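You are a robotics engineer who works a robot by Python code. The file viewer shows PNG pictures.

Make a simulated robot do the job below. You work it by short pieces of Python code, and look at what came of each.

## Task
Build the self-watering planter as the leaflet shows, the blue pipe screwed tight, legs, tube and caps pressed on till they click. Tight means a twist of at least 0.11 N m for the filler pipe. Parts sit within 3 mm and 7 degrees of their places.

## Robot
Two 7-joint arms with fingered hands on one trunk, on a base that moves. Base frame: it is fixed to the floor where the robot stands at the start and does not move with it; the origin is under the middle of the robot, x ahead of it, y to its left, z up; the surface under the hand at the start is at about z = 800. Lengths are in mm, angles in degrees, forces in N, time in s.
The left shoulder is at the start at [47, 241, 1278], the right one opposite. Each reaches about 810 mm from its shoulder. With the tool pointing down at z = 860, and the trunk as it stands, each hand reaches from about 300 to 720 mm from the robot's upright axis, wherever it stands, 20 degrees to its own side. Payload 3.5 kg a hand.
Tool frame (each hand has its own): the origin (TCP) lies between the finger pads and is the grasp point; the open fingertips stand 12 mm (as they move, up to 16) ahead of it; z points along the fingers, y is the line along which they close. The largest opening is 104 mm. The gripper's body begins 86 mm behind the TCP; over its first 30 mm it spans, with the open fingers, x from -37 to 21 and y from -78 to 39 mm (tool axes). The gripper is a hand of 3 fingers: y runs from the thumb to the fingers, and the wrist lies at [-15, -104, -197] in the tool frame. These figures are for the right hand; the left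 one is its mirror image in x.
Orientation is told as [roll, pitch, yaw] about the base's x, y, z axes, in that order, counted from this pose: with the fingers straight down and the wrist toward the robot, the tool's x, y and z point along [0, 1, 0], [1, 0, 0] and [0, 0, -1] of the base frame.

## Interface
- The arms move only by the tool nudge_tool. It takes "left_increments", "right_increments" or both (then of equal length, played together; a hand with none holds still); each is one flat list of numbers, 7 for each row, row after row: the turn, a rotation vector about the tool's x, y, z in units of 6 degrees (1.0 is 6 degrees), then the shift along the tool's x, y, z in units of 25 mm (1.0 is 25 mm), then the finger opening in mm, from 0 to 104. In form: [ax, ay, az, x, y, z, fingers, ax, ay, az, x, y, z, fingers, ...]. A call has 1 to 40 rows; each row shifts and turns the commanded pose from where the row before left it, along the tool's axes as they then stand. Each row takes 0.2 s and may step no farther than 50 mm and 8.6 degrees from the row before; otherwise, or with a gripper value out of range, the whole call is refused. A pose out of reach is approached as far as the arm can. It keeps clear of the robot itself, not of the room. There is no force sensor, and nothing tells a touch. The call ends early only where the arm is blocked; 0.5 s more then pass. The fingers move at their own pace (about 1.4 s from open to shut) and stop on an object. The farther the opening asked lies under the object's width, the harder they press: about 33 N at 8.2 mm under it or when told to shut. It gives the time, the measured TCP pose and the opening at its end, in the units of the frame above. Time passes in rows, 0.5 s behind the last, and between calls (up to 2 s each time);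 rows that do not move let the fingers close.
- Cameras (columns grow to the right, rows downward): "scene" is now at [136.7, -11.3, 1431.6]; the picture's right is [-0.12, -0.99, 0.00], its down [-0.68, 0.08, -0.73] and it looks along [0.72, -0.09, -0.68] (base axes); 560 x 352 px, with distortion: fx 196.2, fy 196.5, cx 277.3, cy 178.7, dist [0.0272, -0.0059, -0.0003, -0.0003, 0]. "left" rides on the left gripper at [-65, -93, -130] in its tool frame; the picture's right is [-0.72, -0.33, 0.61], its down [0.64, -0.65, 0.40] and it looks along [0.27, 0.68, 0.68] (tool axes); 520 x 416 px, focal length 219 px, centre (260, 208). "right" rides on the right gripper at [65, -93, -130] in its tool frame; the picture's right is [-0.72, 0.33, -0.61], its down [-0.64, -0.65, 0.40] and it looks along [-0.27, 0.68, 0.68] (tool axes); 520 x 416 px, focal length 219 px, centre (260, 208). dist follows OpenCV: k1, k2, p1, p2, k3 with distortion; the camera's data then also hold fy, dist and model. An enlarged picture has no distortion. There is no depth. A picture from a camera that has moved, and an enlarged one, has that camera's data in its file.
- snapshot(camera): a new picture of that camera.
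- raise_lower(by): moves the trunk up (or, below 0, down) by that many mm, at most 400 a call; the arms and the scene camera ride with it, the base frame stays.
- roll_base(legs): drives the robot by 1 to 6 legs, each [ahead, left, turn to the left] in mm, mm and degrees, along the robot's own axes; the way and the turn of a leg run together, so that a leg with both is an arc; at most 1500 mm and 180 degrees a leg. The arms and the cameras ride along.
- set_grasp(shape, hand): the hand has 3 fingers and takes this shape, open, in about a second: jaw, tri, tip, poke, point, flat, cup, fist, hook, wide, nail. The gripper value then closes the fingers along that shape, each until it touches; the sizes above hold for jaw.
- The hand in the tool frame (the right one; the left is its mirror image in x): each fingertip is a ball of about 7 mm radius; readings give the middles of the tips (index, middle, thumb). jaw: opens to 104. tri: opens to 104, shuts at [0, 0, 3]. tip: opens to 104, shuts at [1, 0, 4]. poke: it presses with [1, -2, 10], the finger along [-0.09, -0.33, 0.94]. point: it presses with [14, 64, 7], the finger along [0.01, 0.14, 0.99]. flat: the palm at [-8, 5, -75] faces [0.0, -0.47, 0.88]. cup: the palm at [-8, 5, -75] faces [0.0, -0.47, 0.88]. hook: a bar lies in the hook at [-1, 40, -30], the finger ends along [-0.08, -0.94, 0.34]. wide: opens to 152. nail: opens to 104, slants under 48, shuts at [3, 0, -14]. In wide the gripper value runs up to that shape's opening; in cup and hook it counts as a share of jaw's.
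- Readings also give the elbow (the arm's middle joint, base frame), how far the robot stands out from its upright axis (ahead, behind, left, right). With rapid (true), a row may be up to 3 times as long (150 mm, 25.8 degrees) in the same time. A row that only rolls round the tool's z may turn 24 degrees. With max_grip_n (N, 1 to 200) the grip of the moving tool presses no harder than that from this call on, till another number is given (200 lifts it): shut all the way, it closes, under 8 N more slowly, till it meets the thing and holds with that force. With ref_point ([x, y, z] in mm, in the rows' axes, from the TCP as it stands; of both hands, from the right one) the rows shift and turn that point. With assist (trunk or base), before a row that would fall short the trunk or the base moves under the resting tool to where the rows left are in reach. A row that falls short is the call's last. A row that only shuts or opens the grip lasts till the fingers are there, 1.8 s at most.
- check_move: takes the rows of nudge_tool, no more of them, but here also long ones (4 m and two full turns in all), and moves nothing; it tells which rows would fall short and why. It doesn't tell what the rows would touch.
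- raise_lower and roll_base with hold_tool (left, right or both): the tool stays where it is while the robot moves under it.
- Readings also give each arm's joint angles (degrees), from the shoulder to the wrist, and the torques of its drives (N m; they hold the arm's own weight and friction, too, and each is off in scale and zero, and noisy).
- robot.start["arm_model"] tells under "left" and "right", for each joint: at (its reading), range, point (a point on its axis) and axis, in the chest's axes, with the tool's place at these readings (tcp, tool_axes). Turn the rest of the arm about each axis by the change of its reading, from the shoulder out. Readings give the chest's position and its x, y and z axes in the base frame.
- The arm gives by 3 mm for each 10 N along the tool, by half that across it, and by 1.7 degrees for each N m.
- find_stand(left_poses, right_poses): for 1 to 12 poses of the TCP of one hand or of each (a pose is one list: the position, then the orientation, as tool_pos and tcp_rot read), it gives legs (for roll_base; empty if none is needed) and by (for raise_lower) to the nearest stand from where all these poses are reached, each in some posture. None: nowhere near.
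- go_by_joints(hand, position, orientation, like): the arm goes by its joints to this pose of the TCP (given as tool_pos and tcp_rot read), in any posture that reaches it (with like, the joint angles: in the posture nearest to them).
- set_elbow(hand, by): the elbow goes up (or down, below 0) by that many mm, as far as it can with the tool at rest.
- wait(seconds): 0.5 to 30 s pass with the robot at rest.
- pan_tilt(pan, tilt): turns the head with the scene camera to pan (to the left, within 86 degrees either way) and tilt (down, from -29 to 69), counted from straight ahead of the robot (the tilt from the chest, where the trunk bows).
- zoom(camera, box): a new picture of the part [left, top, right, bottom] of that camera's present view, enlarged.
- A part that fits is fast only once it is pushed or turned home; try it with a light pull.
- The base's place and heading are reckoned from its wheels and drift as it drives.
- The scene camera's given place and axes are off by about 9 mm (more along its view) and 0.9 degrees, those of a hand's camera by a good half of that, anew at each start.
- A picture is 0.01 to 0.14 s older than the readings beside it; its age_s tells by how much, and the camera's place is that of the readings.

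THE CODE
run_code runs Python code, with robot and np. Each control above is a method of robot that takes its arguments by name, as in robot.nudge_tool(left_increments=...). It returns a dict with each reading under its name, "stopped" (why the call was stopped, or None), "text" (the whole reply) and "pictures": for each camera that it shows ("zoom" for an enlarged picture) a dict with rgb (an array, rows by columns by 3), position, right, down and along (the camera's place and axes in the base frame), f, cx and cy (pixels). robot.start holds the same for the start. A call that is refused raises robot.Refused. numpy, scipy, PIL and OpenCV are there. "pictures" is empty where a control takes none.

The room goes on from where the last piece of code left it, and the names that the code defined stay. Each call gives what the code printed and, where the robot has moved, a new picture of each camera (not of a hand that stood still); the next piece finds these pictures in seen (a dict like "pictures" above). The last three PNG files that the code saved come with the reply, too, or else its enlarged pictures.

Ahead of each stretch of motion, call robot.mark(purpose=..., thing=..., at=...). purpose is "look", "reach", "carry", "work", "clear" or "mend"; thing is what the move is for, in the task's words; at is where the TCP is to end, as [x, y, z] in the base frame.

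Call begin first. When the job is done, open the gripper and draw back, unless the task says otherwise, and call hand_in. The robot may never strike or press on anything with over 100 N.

Request:
begin()

```text
The code runs in /workdir/runs/start0.
time: 0.0
left_tool_pos: [386.3, 138.7, 1012.9]
left_tcp_rot: [0.0, 0.1, 0.0]
left_width: 103.2
left_shape: jaw
left_fingertips: [[-5.6, 58.1, 3.5], [10.5, 59.0, 3.6], [-0.2, -59.2, 2.6]]
left_joint angles: [18.9, 7.6, -26.4, 138.6, -3.8, -115.2, 25.5]
left_joint torques: [7.07, -1.4, 0.55, 3.95, -0.3, 0.6, 0.09]
left_elbow: [147.1, 269.2, 992.1]
right_tool_pos: [417.0, -221.9, 1003.4]
right_tcp_rot: [0.0, 0.1, 0.0]
right_width: 103.7
right_shape: jaw
right_fingertips: [[5.8, 57.6, 3.5], [-10.8, 58.8, 4.8], [-0.4, -59.1, 2.6]]
right_joint angles: [16.0, 13.0, -7.6, 134.9, 8.8, -107.5, 15.2]
right_joint torques: [5.8, 1.57, 0.37, 3.94, -0.15, 0.51, -0.04]
right_elbow: [136.5, -304.8, 997.8]
trunk travel left (down, up): [-374.0, 380.0]
robot x, y, heading: [2.2, -1.4, -0.3]
stands out: [493.0, 240.0, 335.0, 362.0]
chest position: [27.6, -0.4, 1280.1]
chest axes: [[0.9971, 0.0, -0.076], [0.0, 1.0, 0.0], [0.076, 0.0, 0.9971]]
head pan, tilt: [-7.1, 43.2]
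at 0 s; pictures: scene, right, left
```

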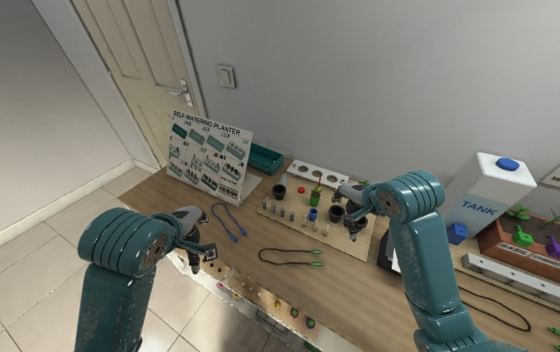

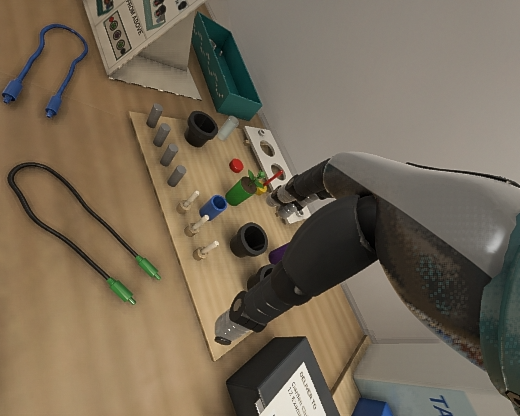

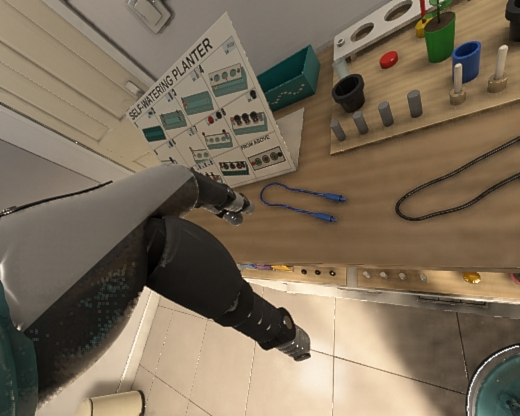

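```python
import numpy as np, cv2
from PIL import Image
print(robot.start.keys())
print(robot.start['arm_model'])
for k,v in robot.start['pictures'].items():
    print(k,{a:b for a,b in v.items() if a!='rgb'})
z=robot.zoom(camera='scene',box=[160,105,260,210])
print({a:b for a,b in z['pictures']['zoom'].items() if a!='rgb'}, z['pictures']['zoom']['rgb'].shape)
z=robot.zoom(camera='left',box=[120,5,310,195])
z=robot.zoom(camera='scene',box=[240,135,380,265])
```

```text
dict_keys(['stopped', 'text', 'time', 'left_tool_pos', 'left_tcp_rot', 'left_width', 'left_shape', 'left_fingertips', 'left_joint angles', 'left_joint torques', 'left_elbow', 'right_tool_pos', 'right_tcp_rot', 'right_width', 'right_shape', 'right_fingertips', 'right_joint angles', 'right_joint torques', 'right_elbow', 'trunk travel left (down, up)', 'robot x, y, heading', 'stands out', 'chest position', 'chest axes', 'head pan, tilt', 'pictures', 'arm_model'])
{'left': {'at': [18.88, 7.6, -26.36, 138.63, -3.82, -115.17, 25.53], 'range': [[-66.0, 170.0], [-23.0, 147.0], [-147.0, 147.0], [2.0, 144.0], [-164.0, 164.0], [-115.0, 115.0], [-172.0, 172.0]], 'point': [[20.0, 173.5, 0.0], [20.0, 240.5, 0.0], [49.0, 252.5, -84.9], [141.7, 267.8, -276.1], [196.0, 226.0, -212.4], [258.9, 152.2, -49.8], [295.2, 152.2, -91.1]], 'axis': [[0.0, -1.0, 0.0], [0.9462, 0.0, 0.3237], [-0.3208, -0.1322, 0.9379], [-0.3818, -0.8881, -0.2558], [-0.3321, 0.3902, -0.8588], [-0.3235, -0.9023, -0.2848], [-0.6607, -0.0001, 0.7507]], 'slides': [False, False, False, False, False, False, False], 'tcp': [378.0, 137.1, -238.5], 'tool_axes': [[-0.0001, 1.0, 0.0001], [0.9971, 0.0001, 0.0759], [0.0759, 0.0001, -0.9971]]}, 'right': {'at': [15.98, 13.04, -7.58, 134.86, 8.79, -107.5, 15.2], 'range': [[-66.0, 170.0], [-23.0, 147.0], [-147.0, 147.0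], [2.0, 144.0], [-164.0, 164.0], [-115.0, 115.0], [-172.0, 172.0]], 'point': [[20.0, -173.5, 0.0], [20.0, -240.5, 0.0], [44.3, -260.9, -84.7], [128.5, -304.9, -275.4], [197.3, -284.6, -215.3], [290.5, -237.2, -57.4], [326.8, -237.2, -98.7]], 'axis': [[0.0, -1.0, 0.0], [-0.9613, 0.0, -0.2753], [0.2682, -0.2257, -0.9365], [0.0652, -0.9657, 0.2514], [0.4921, 0.2503, 0.8338], [0.1971, -0.9649, 0.1733], [0.6607, 0.0002, -0.7506]], 'slides': [False, False, False, False, False, False, False], 'tcp': [409.6, -222.1, -246.2], 'tool_axes': [[-0.0003, 1.0, -0.0001], [0.9971, 0.0003, 0.0759], [0.0759, 0.0, -0.9971]]}}
scene {'position': array([ 136.7,  -11.3, 1431.6]), 'right': array([-0.1228, -0.9924,  0.    ]), 'down': array([-0.6791,  0.084 , -0.7293]), 'along': array([ 0.7237, -0.0895, -0.6842]), 'f': 196.2, 'cx': 277.3, 'cy': 178.7, 'fy': 196.5, 'dist': array([ 0.0272, -0.0059, -0.0003, -0.0003,  0.    ]), 'model': 'radial', 'age_s': 0.023}
right {'position': array([ 323.6, -157.2, 1133.5]), 'right': array([ 0.3255, -0.7192,  0.6138]), 'down': array([-0.6537, -0.6403, -0.4035]), 'along': array([ 0.6832, -0.2699, -0.6785]), 'f': 218.9, 'cx': 260.0, 'cy': 208.0, 'age_s': 0.022}
left {'position': array([ 292.6,   72.7, 1143.4]), 'right': array([-0.3269, -0.7188, -0.6135]), 'down': array([-0.6528,  0.6411, -0.4033]), 'along': array([ 0.6833,  0.2688, -0.6788]), 'f': 218.9, 'cx': 260.0, 'cy': 208.0, 'age_s': 0.026}
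{'position': array([ 136.7,  -11.3, 1431.6]), 'right': array([-0.1228, -0.9924,  0.    ]), 'down': array([-0.6791,  0.084 , -0.7293]), 'along': array([ 0.7237, -0.0895, -0.6842]), 'f': 657.0, 'cx': 503.2, 'cy': 245.3, 'age_s': 0.023} (350, 560, 3)
at 0 s; pictures: 002_zoom.png, 003_zoom.png, 004_zoom.png
```

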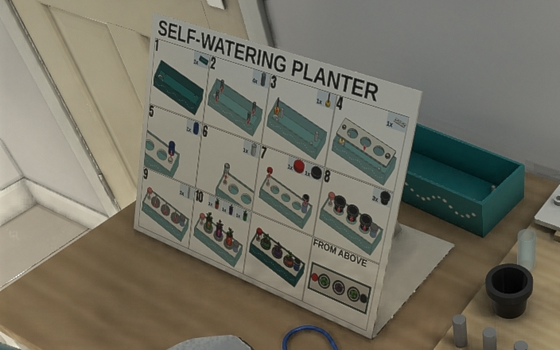

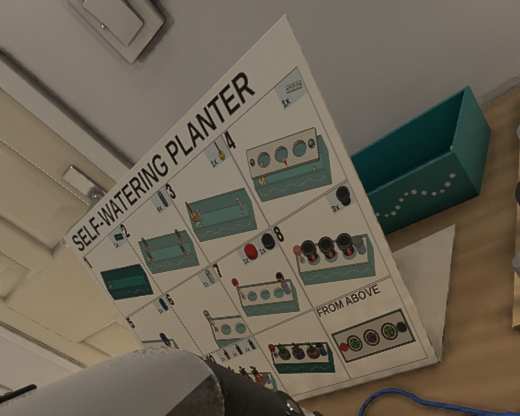

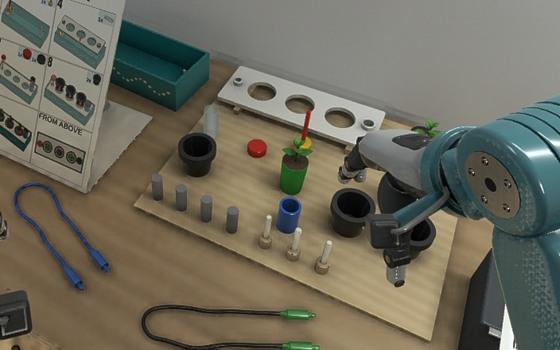

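```python
def zm(cam,box):
    return robot.zoom(camera=cam,box=[float(b) for b in box])['pictures']['zoom']
def save(img,name,s=1):
    im=Image.fromarray(np.asarray(img).astype(np.uint8))
    if s!=1: im=im.resize((int(im.width*s),int(im.height*s)),Image.LANCZOS)
    im.save(name)
a=zm('scene',[165,112,215,162]); print(a['f'],a['rgb'].shape)
save(a['rgb'],'a.png',2)
a=zm('scene',[205,120,255,170]); save(a['rgb'],'b.png',2)
a=zm('scene',[165,150,245,205]); save(a['rgb'],'c.png',2)
```

```text
1381.3 (350, 560, 3)
at 0 s; pictures: a.png, b.png, c.png
```

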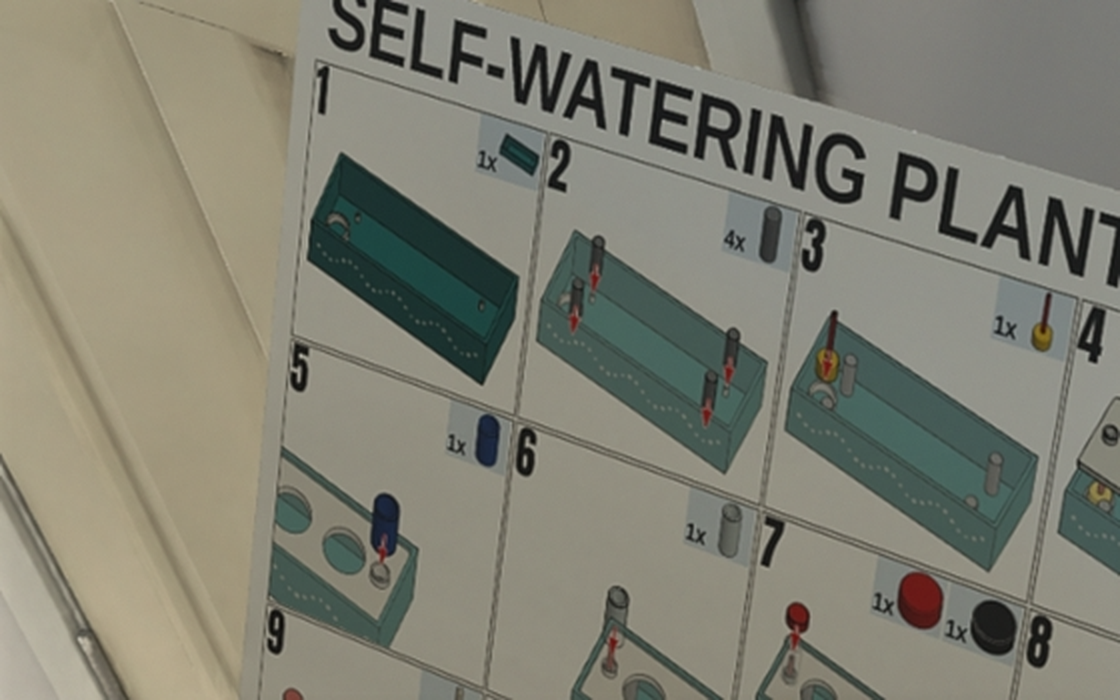

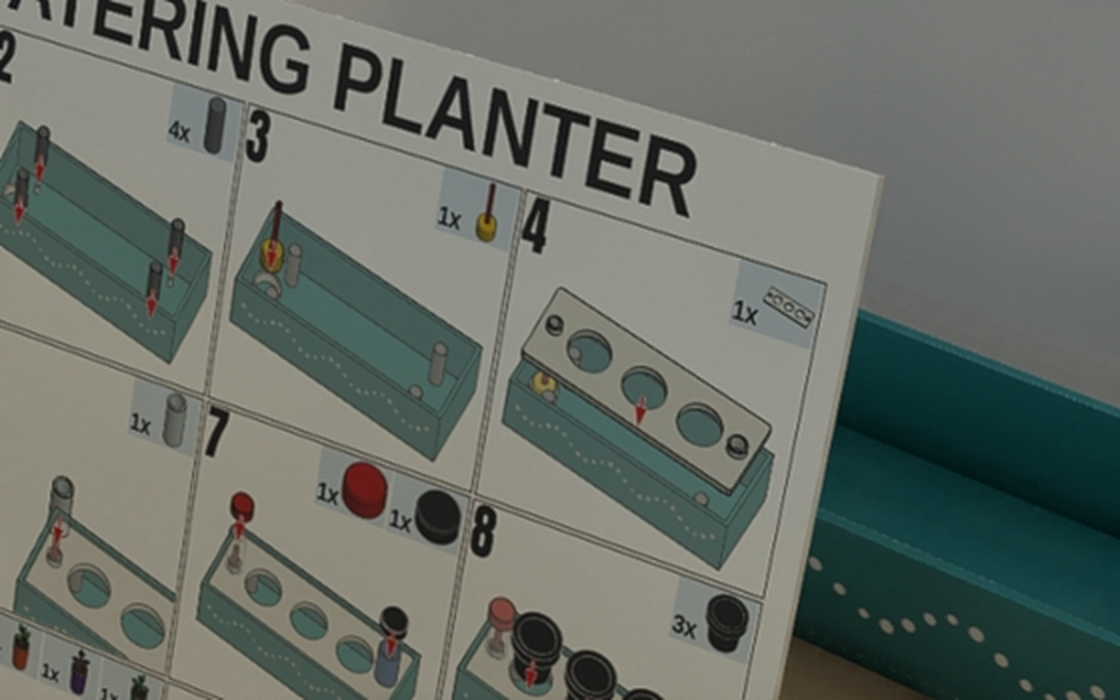

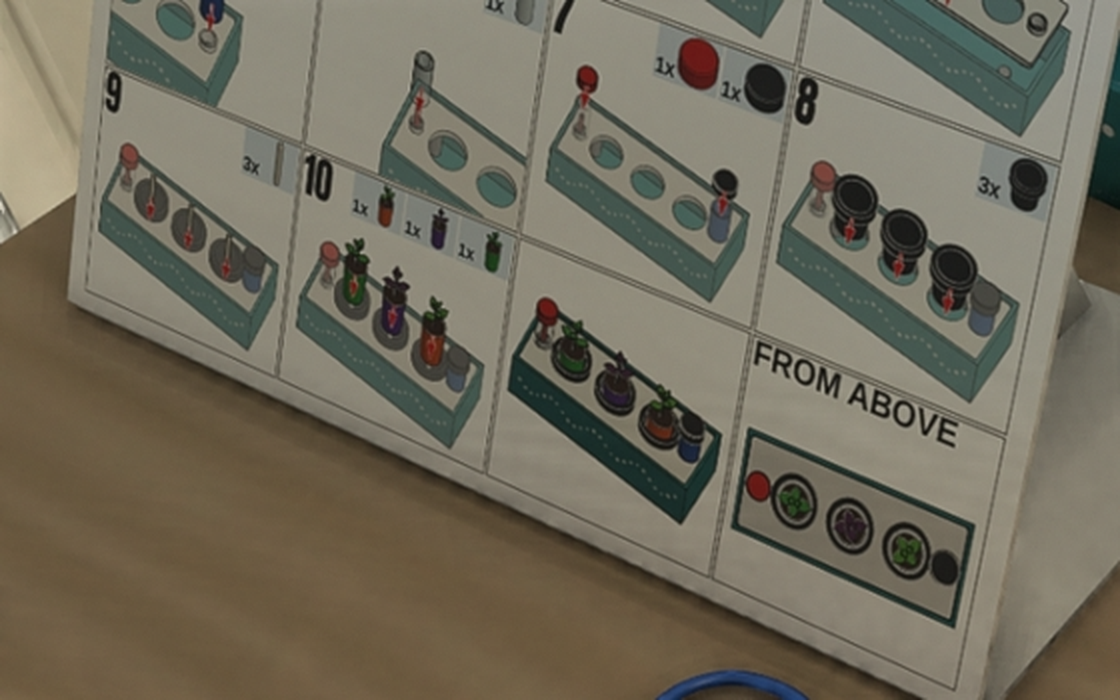

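```python
a=zm('scene',[240,135,310,200]); save(a['rgb'],'a.png',2)
a=zm('scene',[255,180,335,245]); save(a['rgb'],'b.png',2)
a=zm('scene',[300,160,390,260]); save(a['rgb'],'c.png',2)
```

```text
at 0 s; pictures: a.png, b.png, c.png
```

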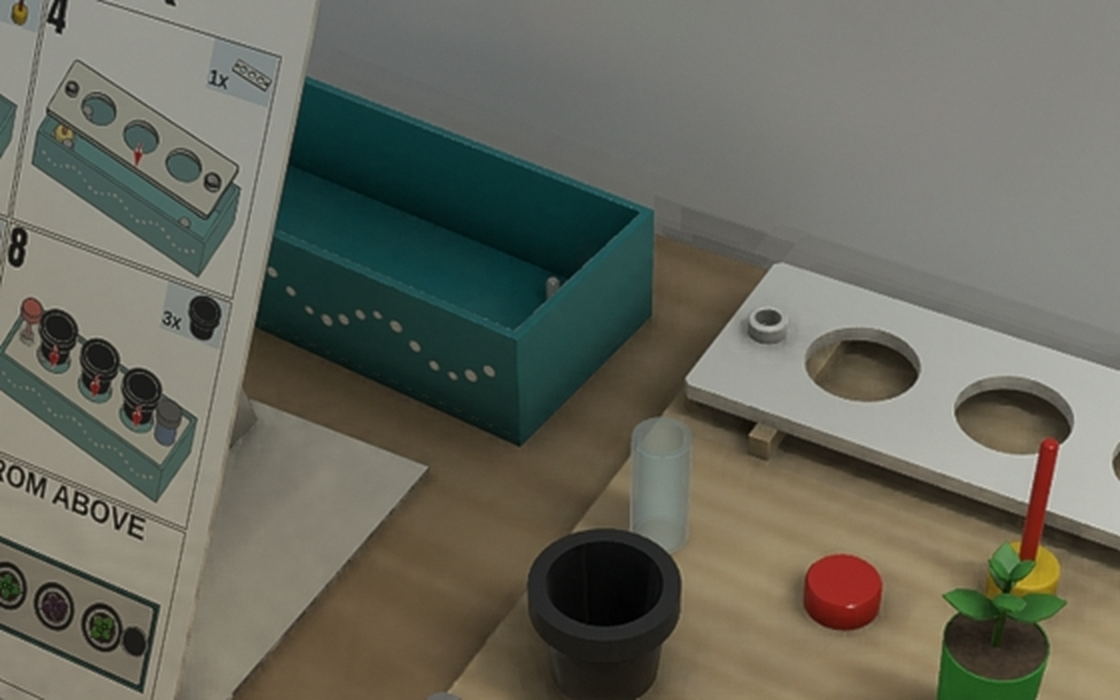

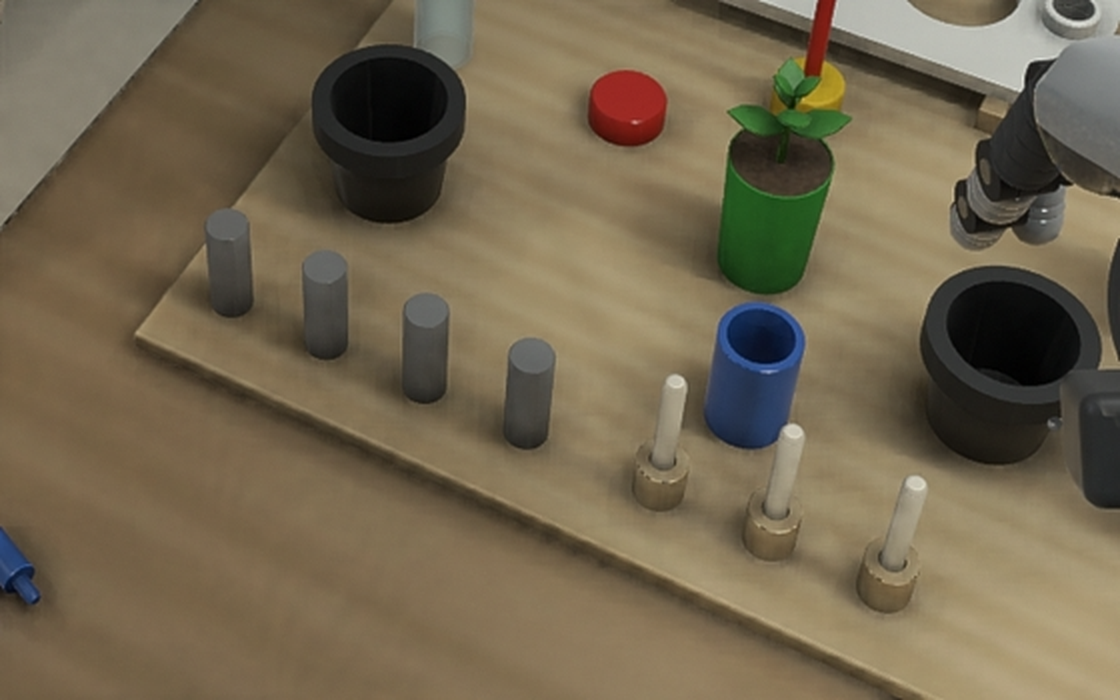

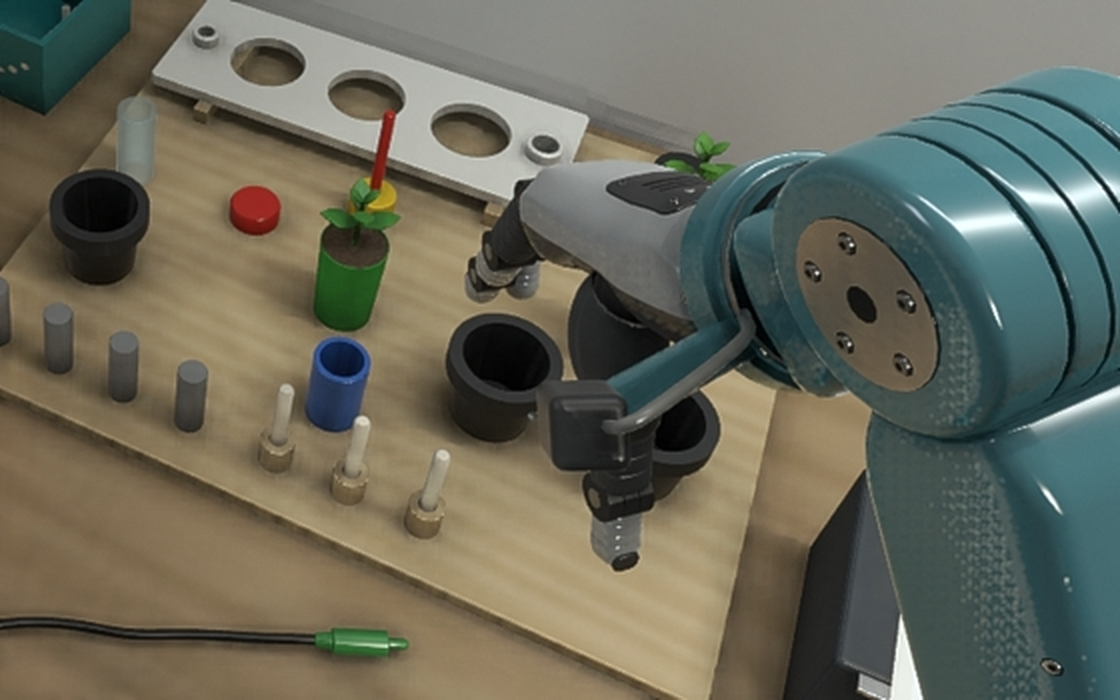

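```python
a=zm('right',[130,90,260,220]); save(a['rgb'],'a.png',2)
a=zm('right',[170,160,310,300]); save(a['rgb'],'b.png',2)
a=zm('right',[170,5,310,145]); save(a['rgb'],'c.png',2)
```

```text
at 0 s; pictures: a.png, b.png, c.png
```

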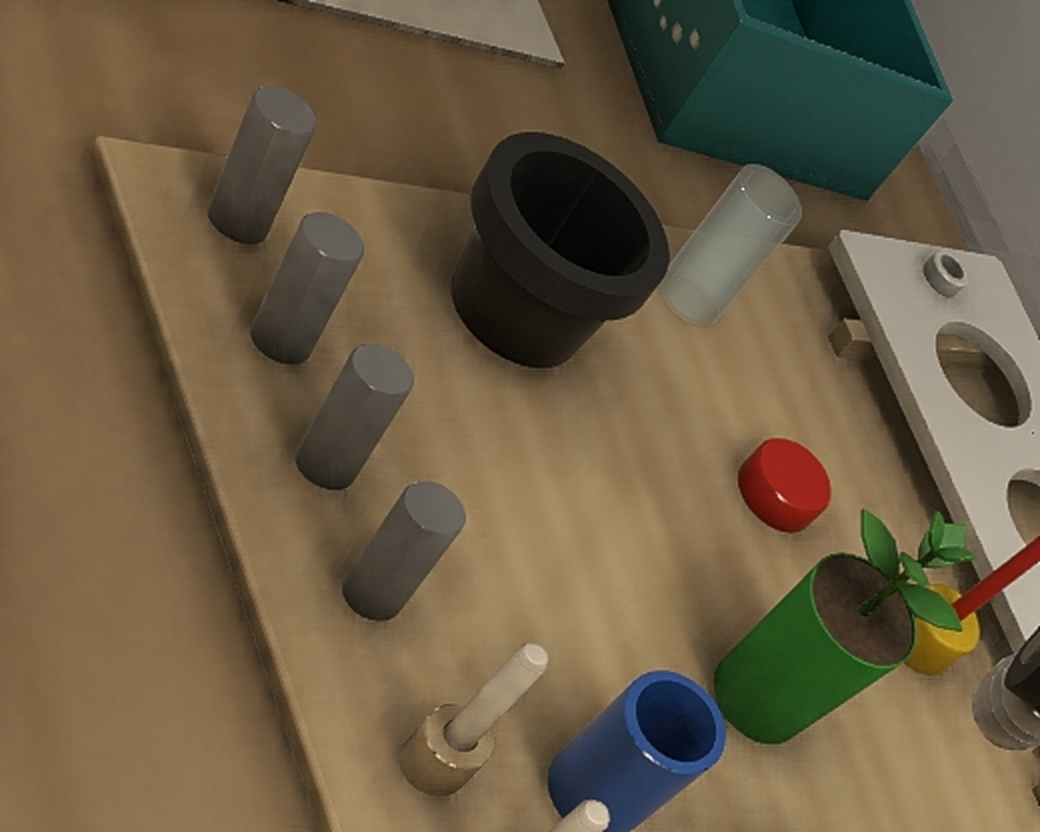

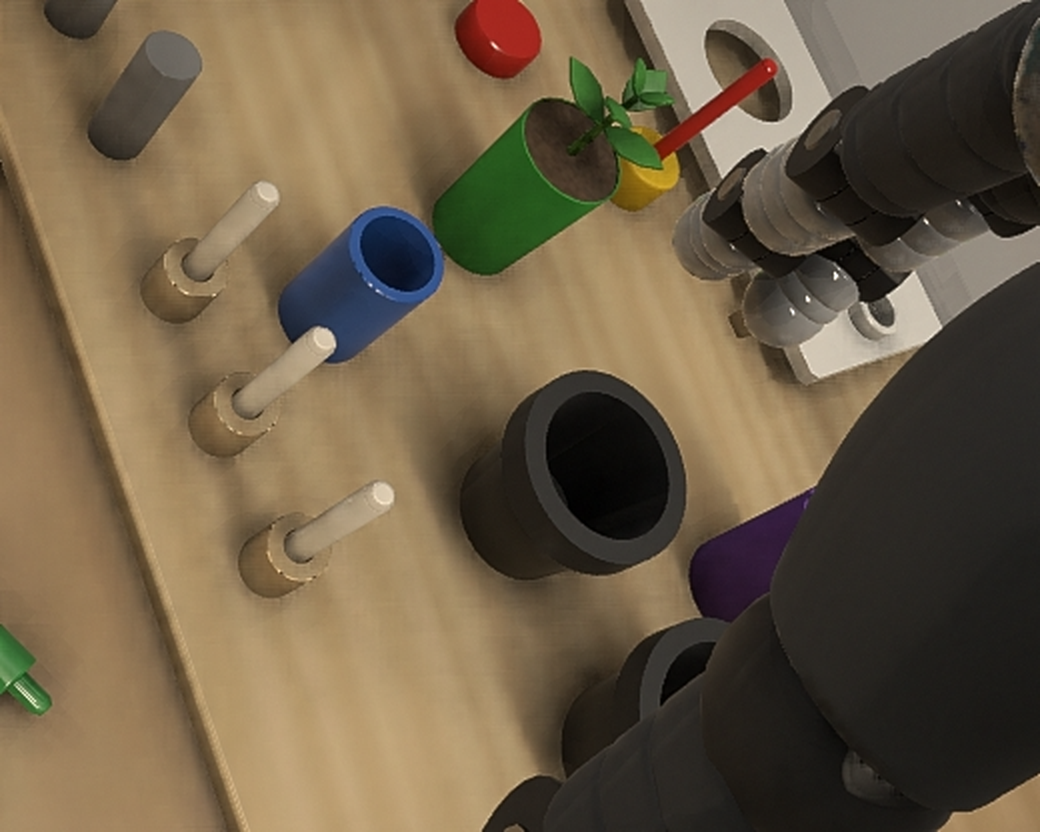

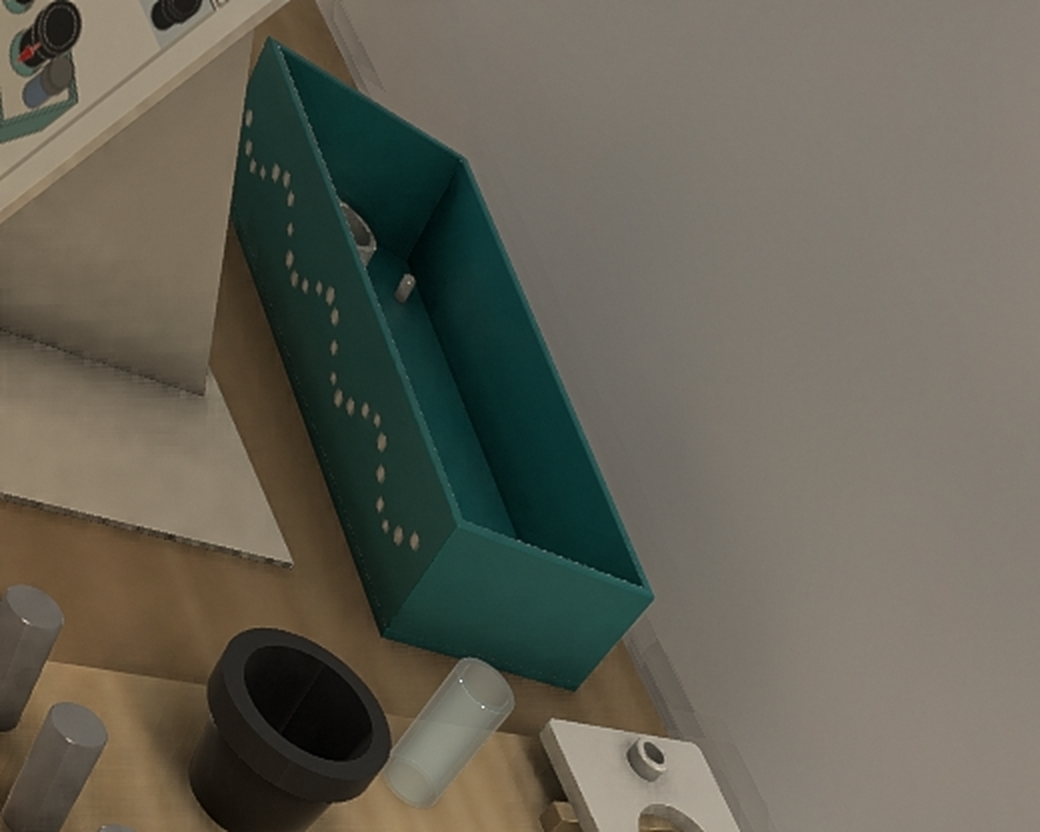

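```python
a=zm('left',[320,0,440,150]); save(a['rgb'],'a.png',2)
a=zm('left',[410,0,520,110]); save(a['rgb'],'b.png',2)
a=zm('left',[195,55,295,185]); save(a['rgb'],'c.png',2)
```

```text
at 0 s; pictures: a.png, b.png, c.png
```

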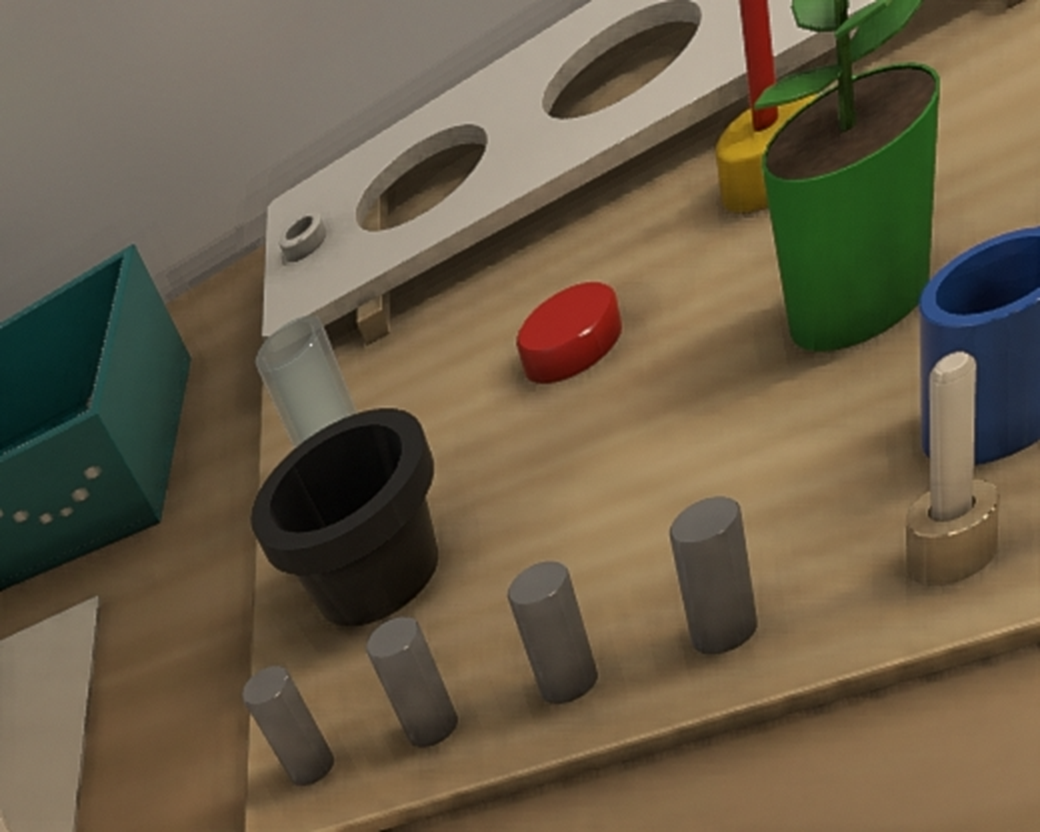

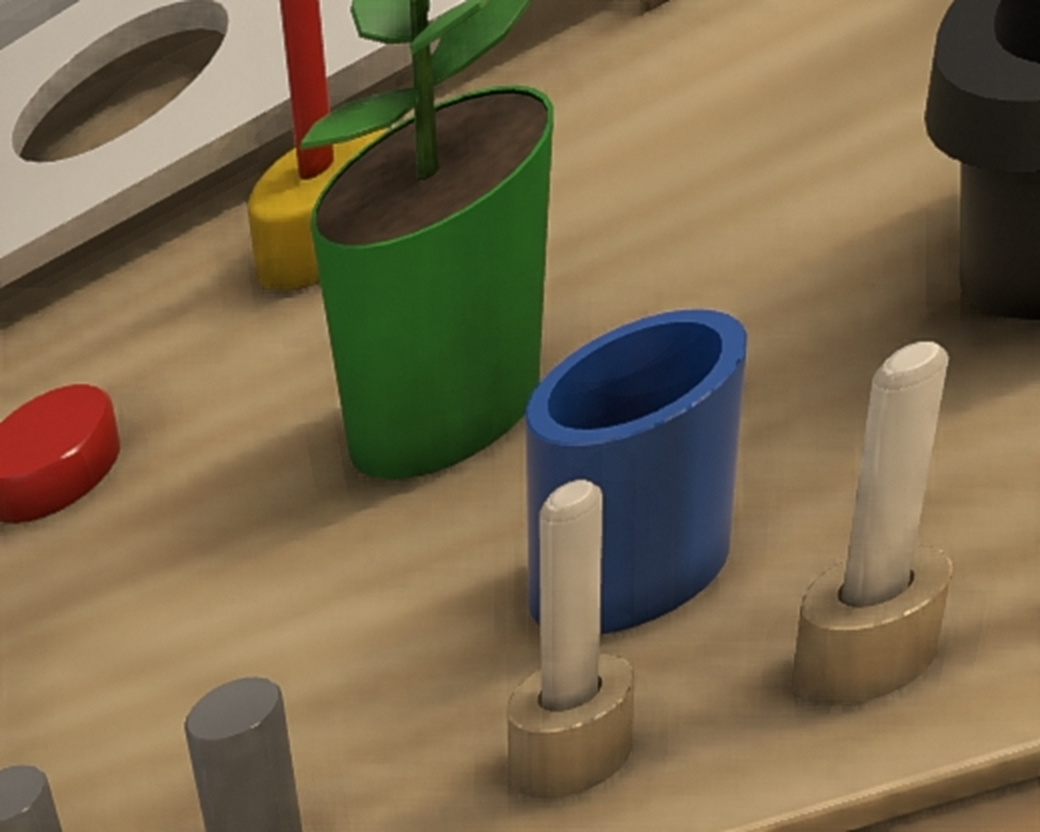

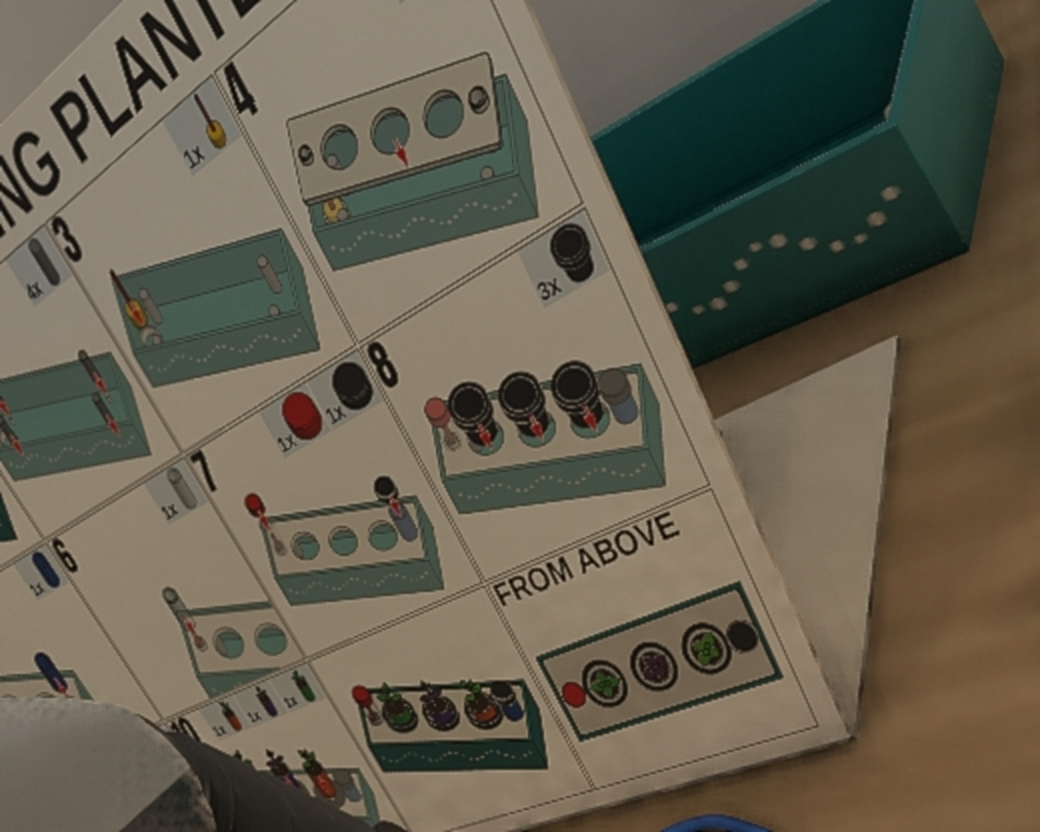

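```python
P={}
def ray(p,u,v):
    x=(u-p['cx'])/p['f']; y=(v-p['cy'])/p.get('fy',p['f'])
    if 'dist' in p and p['dist'] is not None and np.any(p['dist']):
        q=cv2.undistortPoints(np.array([[[x,y]]],float),np.eye(3),np.array(p['dist'],float))[0,0]; x,y=q
    d=p['along']+x*p['right']+y*p['down']
    return np.array(p['position'],float),d/np.linalg.norm(d)
def tri(*obs):
    A=np.zeros((3,3));b=np.zeros(3);R=[]
    for p,u,v in obs:
        o,d=ray(p,u,v);M=np.eye(3)-np.outer(d,d);A+=M;b+=M@o;R.append((o,M))
    X=np.linalg.solve(A,b)
    return X.round(1),[round(float(np.linalg.norm(M@(X-o))),1) for o,M in R]
def onz(p,u,v,z):
    o,d=ray(p,u,v); return (o+d*(z-o[2])/d[2]).round(1)
def up2(p,s=2):
    q=dict(p); q['f']=p['f']*s;q['cx']=p['cx']*s;q['cy']=p['cy']*s
    q['rgb']=np.array(Image.fromarray(p['rgb']).resize((p['rgb'].shape[1]*s,p['rgb'].shape[0]*s),Image.LANCZOS)); return q
P['s1']=up2(zm('scene',[240,135,310,200]));P['s2']=up2(zm('scene',[255,180,335,245]));P['s3']=up2(zm('scene',[300,160,390,260]))
P['r1']=up2(zm('right',[130,90,260,220]));P['r2']=up2(zm('right',[170,160,310,300]));P['r3']=up2(zm('right',[170,5,310,145]))
P['l1']=up2(zm('left',[320,0,440,150]));P['l2']=up2(zm('left',[410,0,520,110]));P['l3']=up2(zm('left',[195,55,295,185]))
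s1,s2,s3,r1,r2,r3,l1,l2,l3=[P[k] for k in 's1 s2 s3 r1 r2 r3 l1 l2 l3'.split()]
print('leg1',tri((s2,228,224),(r1,284,110),(l1,267,686)))
print('leg2',tri((s2,325,267),(r1,331,237),(l1,393,638)))
print('leg3',tri((s2,426,310),(r1,382,369),(l1,539,583)))
print('leg4',tri((s2,531,355),(r1,435,507),(l1,706,520)))
print('wick1',tri((s2,675,381),(r2,264,193),(l2,575,497)))
print('wick2',tri((s2,792,432),(r2,321,340),(l2,912,362)))
print('wick3',tri((s2,914,484),(r2,379,495)))
print('pipe',tri((s2,760,337),(r2,396,255),(l2,636,376)))
print('red',tri((s2,628,97),(r1,791,477),(l1,568,318)))
print('pot1',tri((s2,389,97),(r1,577,213),(l1,343,477)))
print('pot2',tri((s2,1011,335),(r2,604,466)))
print('tube',tri((s1,661,438),(r1,771,192),(l1,290,344)))
print('green',tri((s2,780,162),(r2,572,150),(l2,432,165)))
print('floattop',tri((s1,1050,443),(r2,767,68)))
print('tank FR top',tri((s1,518,338),(r3,459,523),(l1,91,412)))
print('tank BR top',tri((s1,654,210),(r3,654,597),(l1,134,245)))
print('tank FR bot',tri((s1,521,445),(r3,384,636),(l1,159,521)))
print('tank BR bot',tri((s1,652,317),(r3,576,690),(l1,191,358)))
print('deck small',tri((s1,768,318),(r1,949,268),(l1,300,230)))
print('deck FL',tri((s1,686,381),(r1,841,232)))
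print('board FL',tri((s2,136,332),(r1,98,137)))
print('leaflet base corner',tri((s1,429,466),(r3,292,565),(l1,98,597)))
print('tank FL top',onz(r3,270,38,866),'BL',onz(r3,466,158,866))
```

```text
leg1 (array([642. , -21.1, 836.5]), [3.3, 1.3, 2.6])
leg2 (array([617.2, -54.5, 836.9]), [3.2, 1.1, 2.7])
leg3 (array([592.4, -88.1, 837.5]), [3.7, 0.8, 3.5])
leg4 (array([ 567.8, -121.6,  838.1]), [4.1, 0.4, 4.0])
wick1 (array([ 536.2, -163.1,  857.9]), [4.9, 0.5, 4.4])
wick2 (array([ 511.9, -196.3,  858. ]), [5.0, 0.6, 4.5])
wick3 (array([ 493.2, -231.1,  853.2]), [3.2, 3.2])
pipe (array([ 563.4, -202. ,  840.2]), [5.0, 1.0, 4.0])
red (array([ 715.7, -191.6,  803.5]), [4.9, 2.3, 3.1])
pot1 (array([690.4, -88.7, 842.8]), [4.6, 1.7, 3.7])
pot2 (array([ 648.8, -346.4,  715.1]), [0.0, 0.0])
tube (array([ 766.6, -122.3,  847.1]), [2.8, 0.8, 2.4])
green (array([ 631.3, -226. ,  854.2]), [4.0, 0.9, 3.3])
floattop (array([ 737.8, -274.5,  856.7]), [0.3, 0.3])
tank FR top (array([845.1, -69.7, 842.8]), [0.9, 2.0, 1.1])
tank BR top (array([ 930.1, -144.1,  841.7]), [2.8, 2.4, 2.1])
tank FR bot (array([845.8, -70.5, 777.6]), [2.1, 2.1, 1.2])
tank BR bot (array([ 930.3, -144.6,  777.5]), [2.7, 2.3, 1.9])
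deck small (array([ 874.7, -189.7,  815.6]), [3.8, 2.9, 2.5])
deck FL (array([ 862.2, -147.2,  795.5]), [1.0, 1.0])
board FL (array([629.4,  15.5, 795.8]), [2.5, 2.5])
leaflet base corner (array([834.6, -26.7, 778.9]), [2.7, 2.8, 0.7])
tank FL top [966.6 120.7 866. ] BL [1041.4   53.   866. ]
at 0 s; pictures: 023_zoom.png, 024_zoom.png, 025_zoom.png
```

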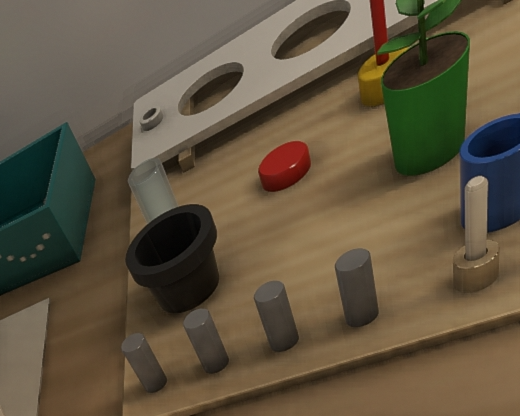

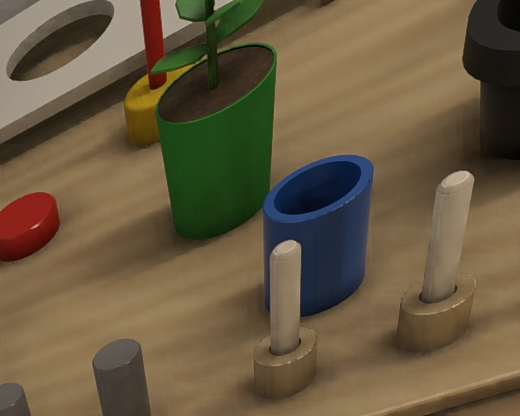

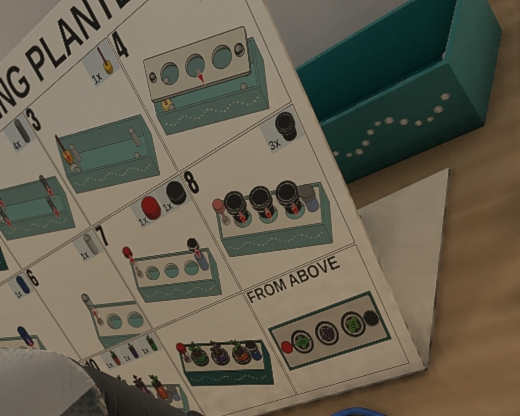

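```python
def proj(p,X):
    X=np.asarray(X,float); D=X-p['position']
    z=D@p['along']; x=D@p['right']/z; y=D@p['down']/z
    if 'dist' in p and p['dist'] is not None and np.any(p['dist']):
        k1,k2,p1,p2,k3=p['dist']; r2_=x*x+y*y; k=1+k1*r2_+k2*r2_**2+k3*r2_**3
        x,y=x*k+2*p1*x*y+p2*(r2_+2*x*x), y*k+p1*(r2_+2*y*y)+2*p2*x*y
    return np.stack([p['cx']+p['f']*x,p['cy']+p.get('fy',p['f'])*y],-1)
TH=np.radians(-36.5); U=np.array([np.cos(TH),np.sin(TH),0]); V=np.array([-np.sin(TH),np.cos(TH),0]); Z=np.array([0,0,1.])
def uv(X): return np.array([X@U,X@V,X[2]]).round(1)
def xy(u,v,z): return u*U+v*V+z*Z
def topdown(p,z,u0,u1,v0,v1,s=1,grid=50):
    uu=np.arange(u1,u0,-1/s); vv=np.arange(v1,v0,-1/s)
    G=uu[:,None,None]*U+vv[None,:,None]*V+z*Z
    q=proj(p,G).astype(np.float32)-0.5
    im=cv2.remap(p['rgb'],q[...,0],q[...,1],cv2.INTER_CUBIC)
    if grid:
        for u in np.arange(np.ceil(u0/grid)*grid,u1,grid):
            r=int((u1-u)*s); ov=im.copy(); cv2.line(ov,(0,r),(im.shape[1],r),(255,255,255),1); im=cv2.addWeighted(ov,.3,im,.7,0); cv2.putText(im,str(int(u)),(0,r),0,.4,(255,255,0),1)
        for v in np.arange(np.ceil(v0/grid)*grid,v1,grid):
            c=int((v1-v)*s); ov=im.copy(); cv2.line(ov,(c,0),(c,im.shape[0]),(255,255,255),1); im=cv2.addWeighted(ov,.3,im,.7,0); cv2.putText(im,str(int(v)),(c,12),0,.4,(255,255,0),1)
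    return im
big=zm('scene',[110,100,430,345])
save(big['rgb'],'a.png',2)
save(topdown(big,788,150,950,-200,950,1),'b.png')
save(topdown(robot.start['pictures']['left'],788,150,950,-200,950,1),'c.png')
```

```text
at 0 s; pictures: a.png, b.png, c.png
```

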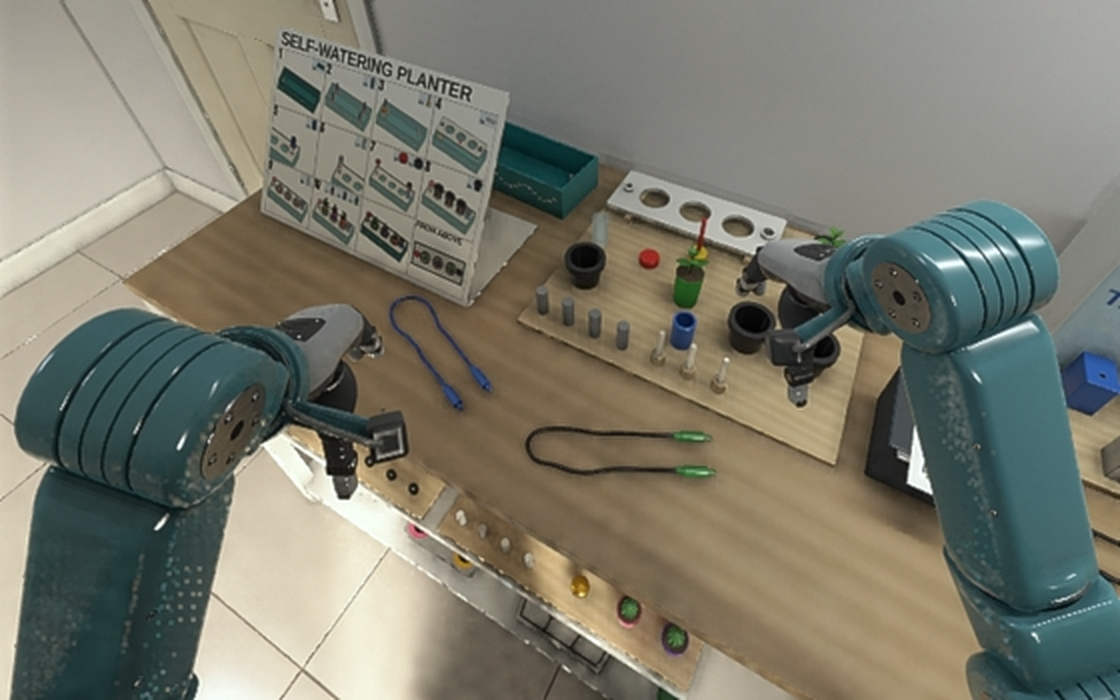

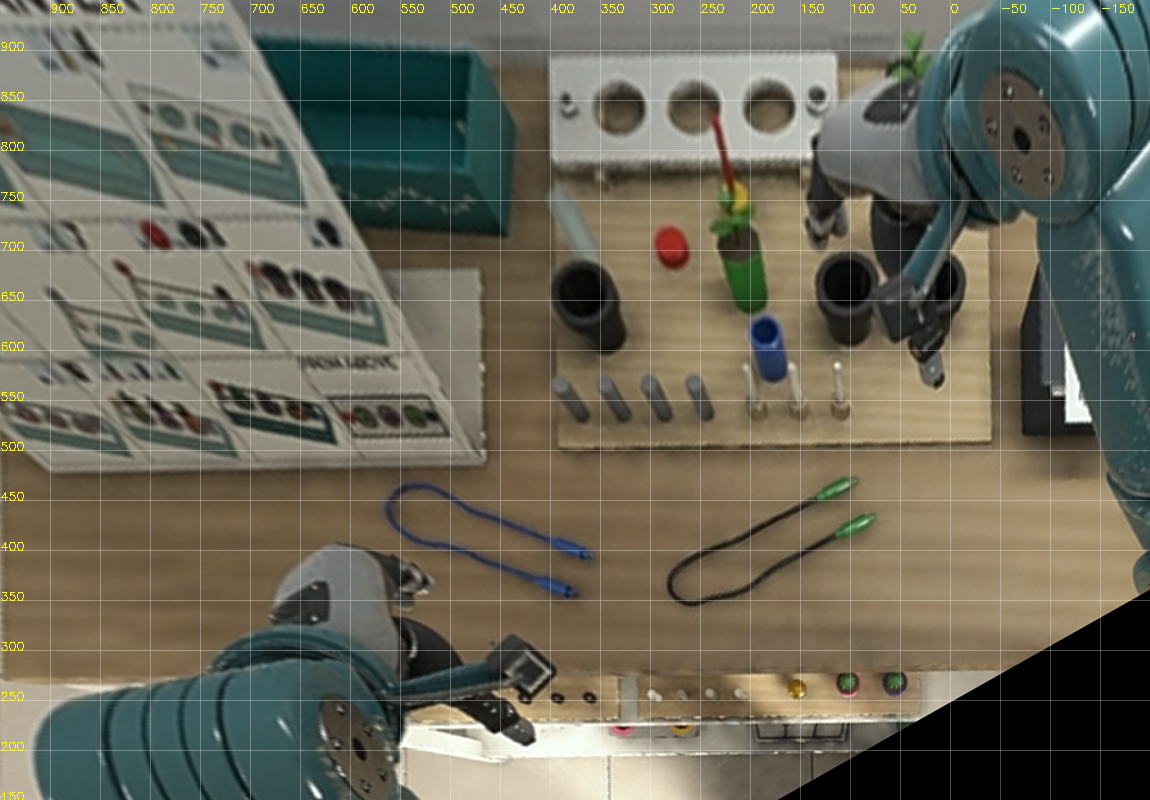

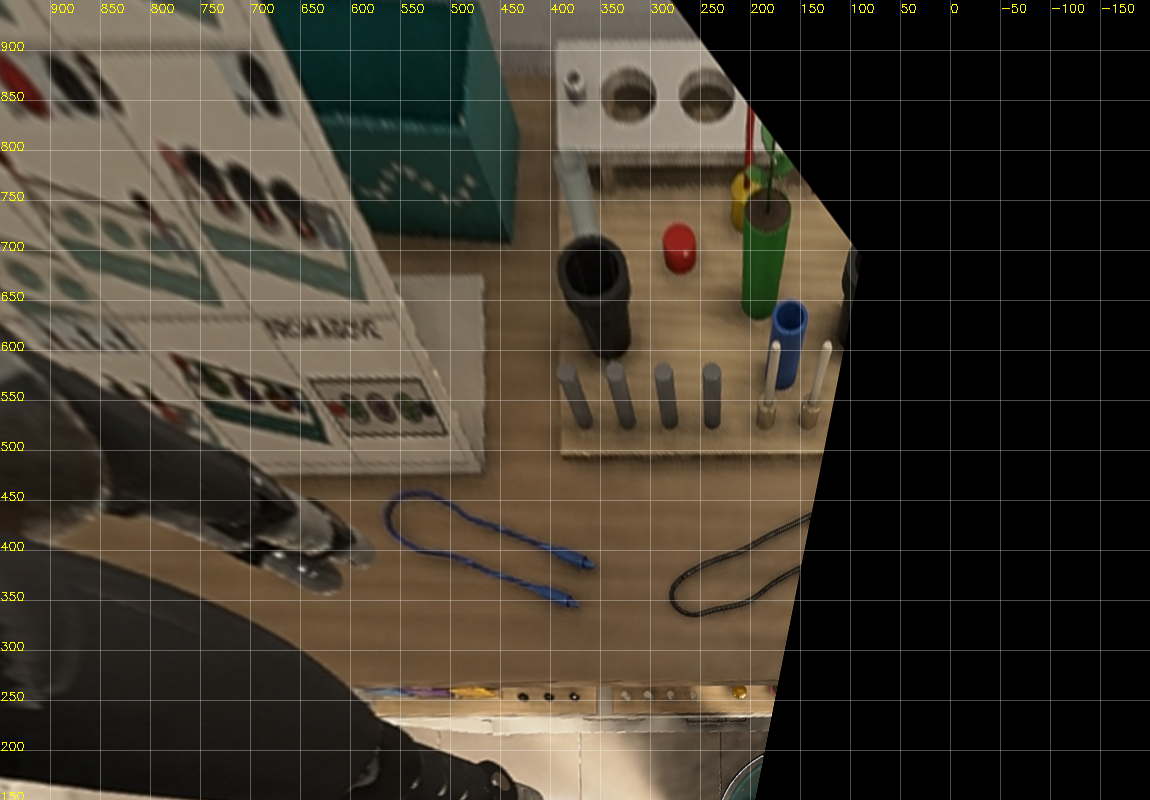

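```python
a=zm('scene',[370,130,560,345]); save(a['rgb'],'a.png',2)
a=zm('right',[200,280,420,416]); save(a['rgb'],'b.png',2)
a=zm('left',[380,250,520,416]); save(a['rgb'],'c.png',2)
sA=up2(zm('scene',[160,105,260,210])); lA=up2(zm('left',[120,5,310,195]))
print('leaflet TR',[uv(tri((sA,2*421,2*90),(lA,2*286,2*14))[0])],'TL',uv(tri((sA,2*152,2*15),(lA,2*64,2*238))[0]),'BR',uv(tri((sA,2*372,2*339),(lA,2*441,2*361))[0]))
def pose(u,v,z,yaw=0,pitch=0,roll=0): return [float(t) for t in xy(u,v,z)]+[roll,pitch,yaw-36.5]
for name,ps in [('tank mid',[pose(780,585,830,45)]),('tank end',[pose(780,450,830,0)]),('deck',[pose(820,255,810,0)]),('deck+place',[pose(820,255,810,0),pose(400,-100,830,0)]),('legs+place',[pose(530,365,830,30),pose(400,-220,830,0),pose(400,20,830,0)])]:
    for h in ['left','right']:
        r=robot.find_stand(**{h+'_poses':ps}); print(name,h,r['text'].replace('\n',' | '))
```

```text
leaflet TR [array([ 636.1,  469. , 1059.3])] TL [ 615.3  881.6 1063.5] BR [502.6 485.3 758.3]
tank mid left legs: [[150.0, 75.0, 0.0], [0.0, 0.0, -60.0]] | by: -200.0
tank mid right legs: [[225.0, 225.0, 0.0], [0.0, 0.0, 30.0]] | by: -200.0
tank end left legs: [[150.0, 75.0, 0.0], [0.0, 0.0, -60.0]] | by: -200.0
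tank end right legs: [[150.0, 150.0, 0.0], [0.0, 0.0, 15.0]] | by: -300.0
deck left legs: [[75.0, 0.0, 0.0], [0.0, 0.0, -60.0]] | by: -200.0
deck right legs: [[150.0, 75.0, 0.0]] | by: -200.0
deck+place left legs: [[75.0, 0.0, 0.0], [0.0, 0.0, -60.0]] | by: -200.0
deck+place right legs: [[150.0, 150.0, 0.0], [0.0, 0.0, 15.0]] | by: -200.0
legs+place left legs: [[-75.0, -75.0, 0.0], [0.0, 0.0, -30.0]] | by: -200.0
legs+place right legs: [[150.0, 75.0, 0.0]] | by: 0.0
at 0 s; pictures: scene, a.png, b.png, c.png
```

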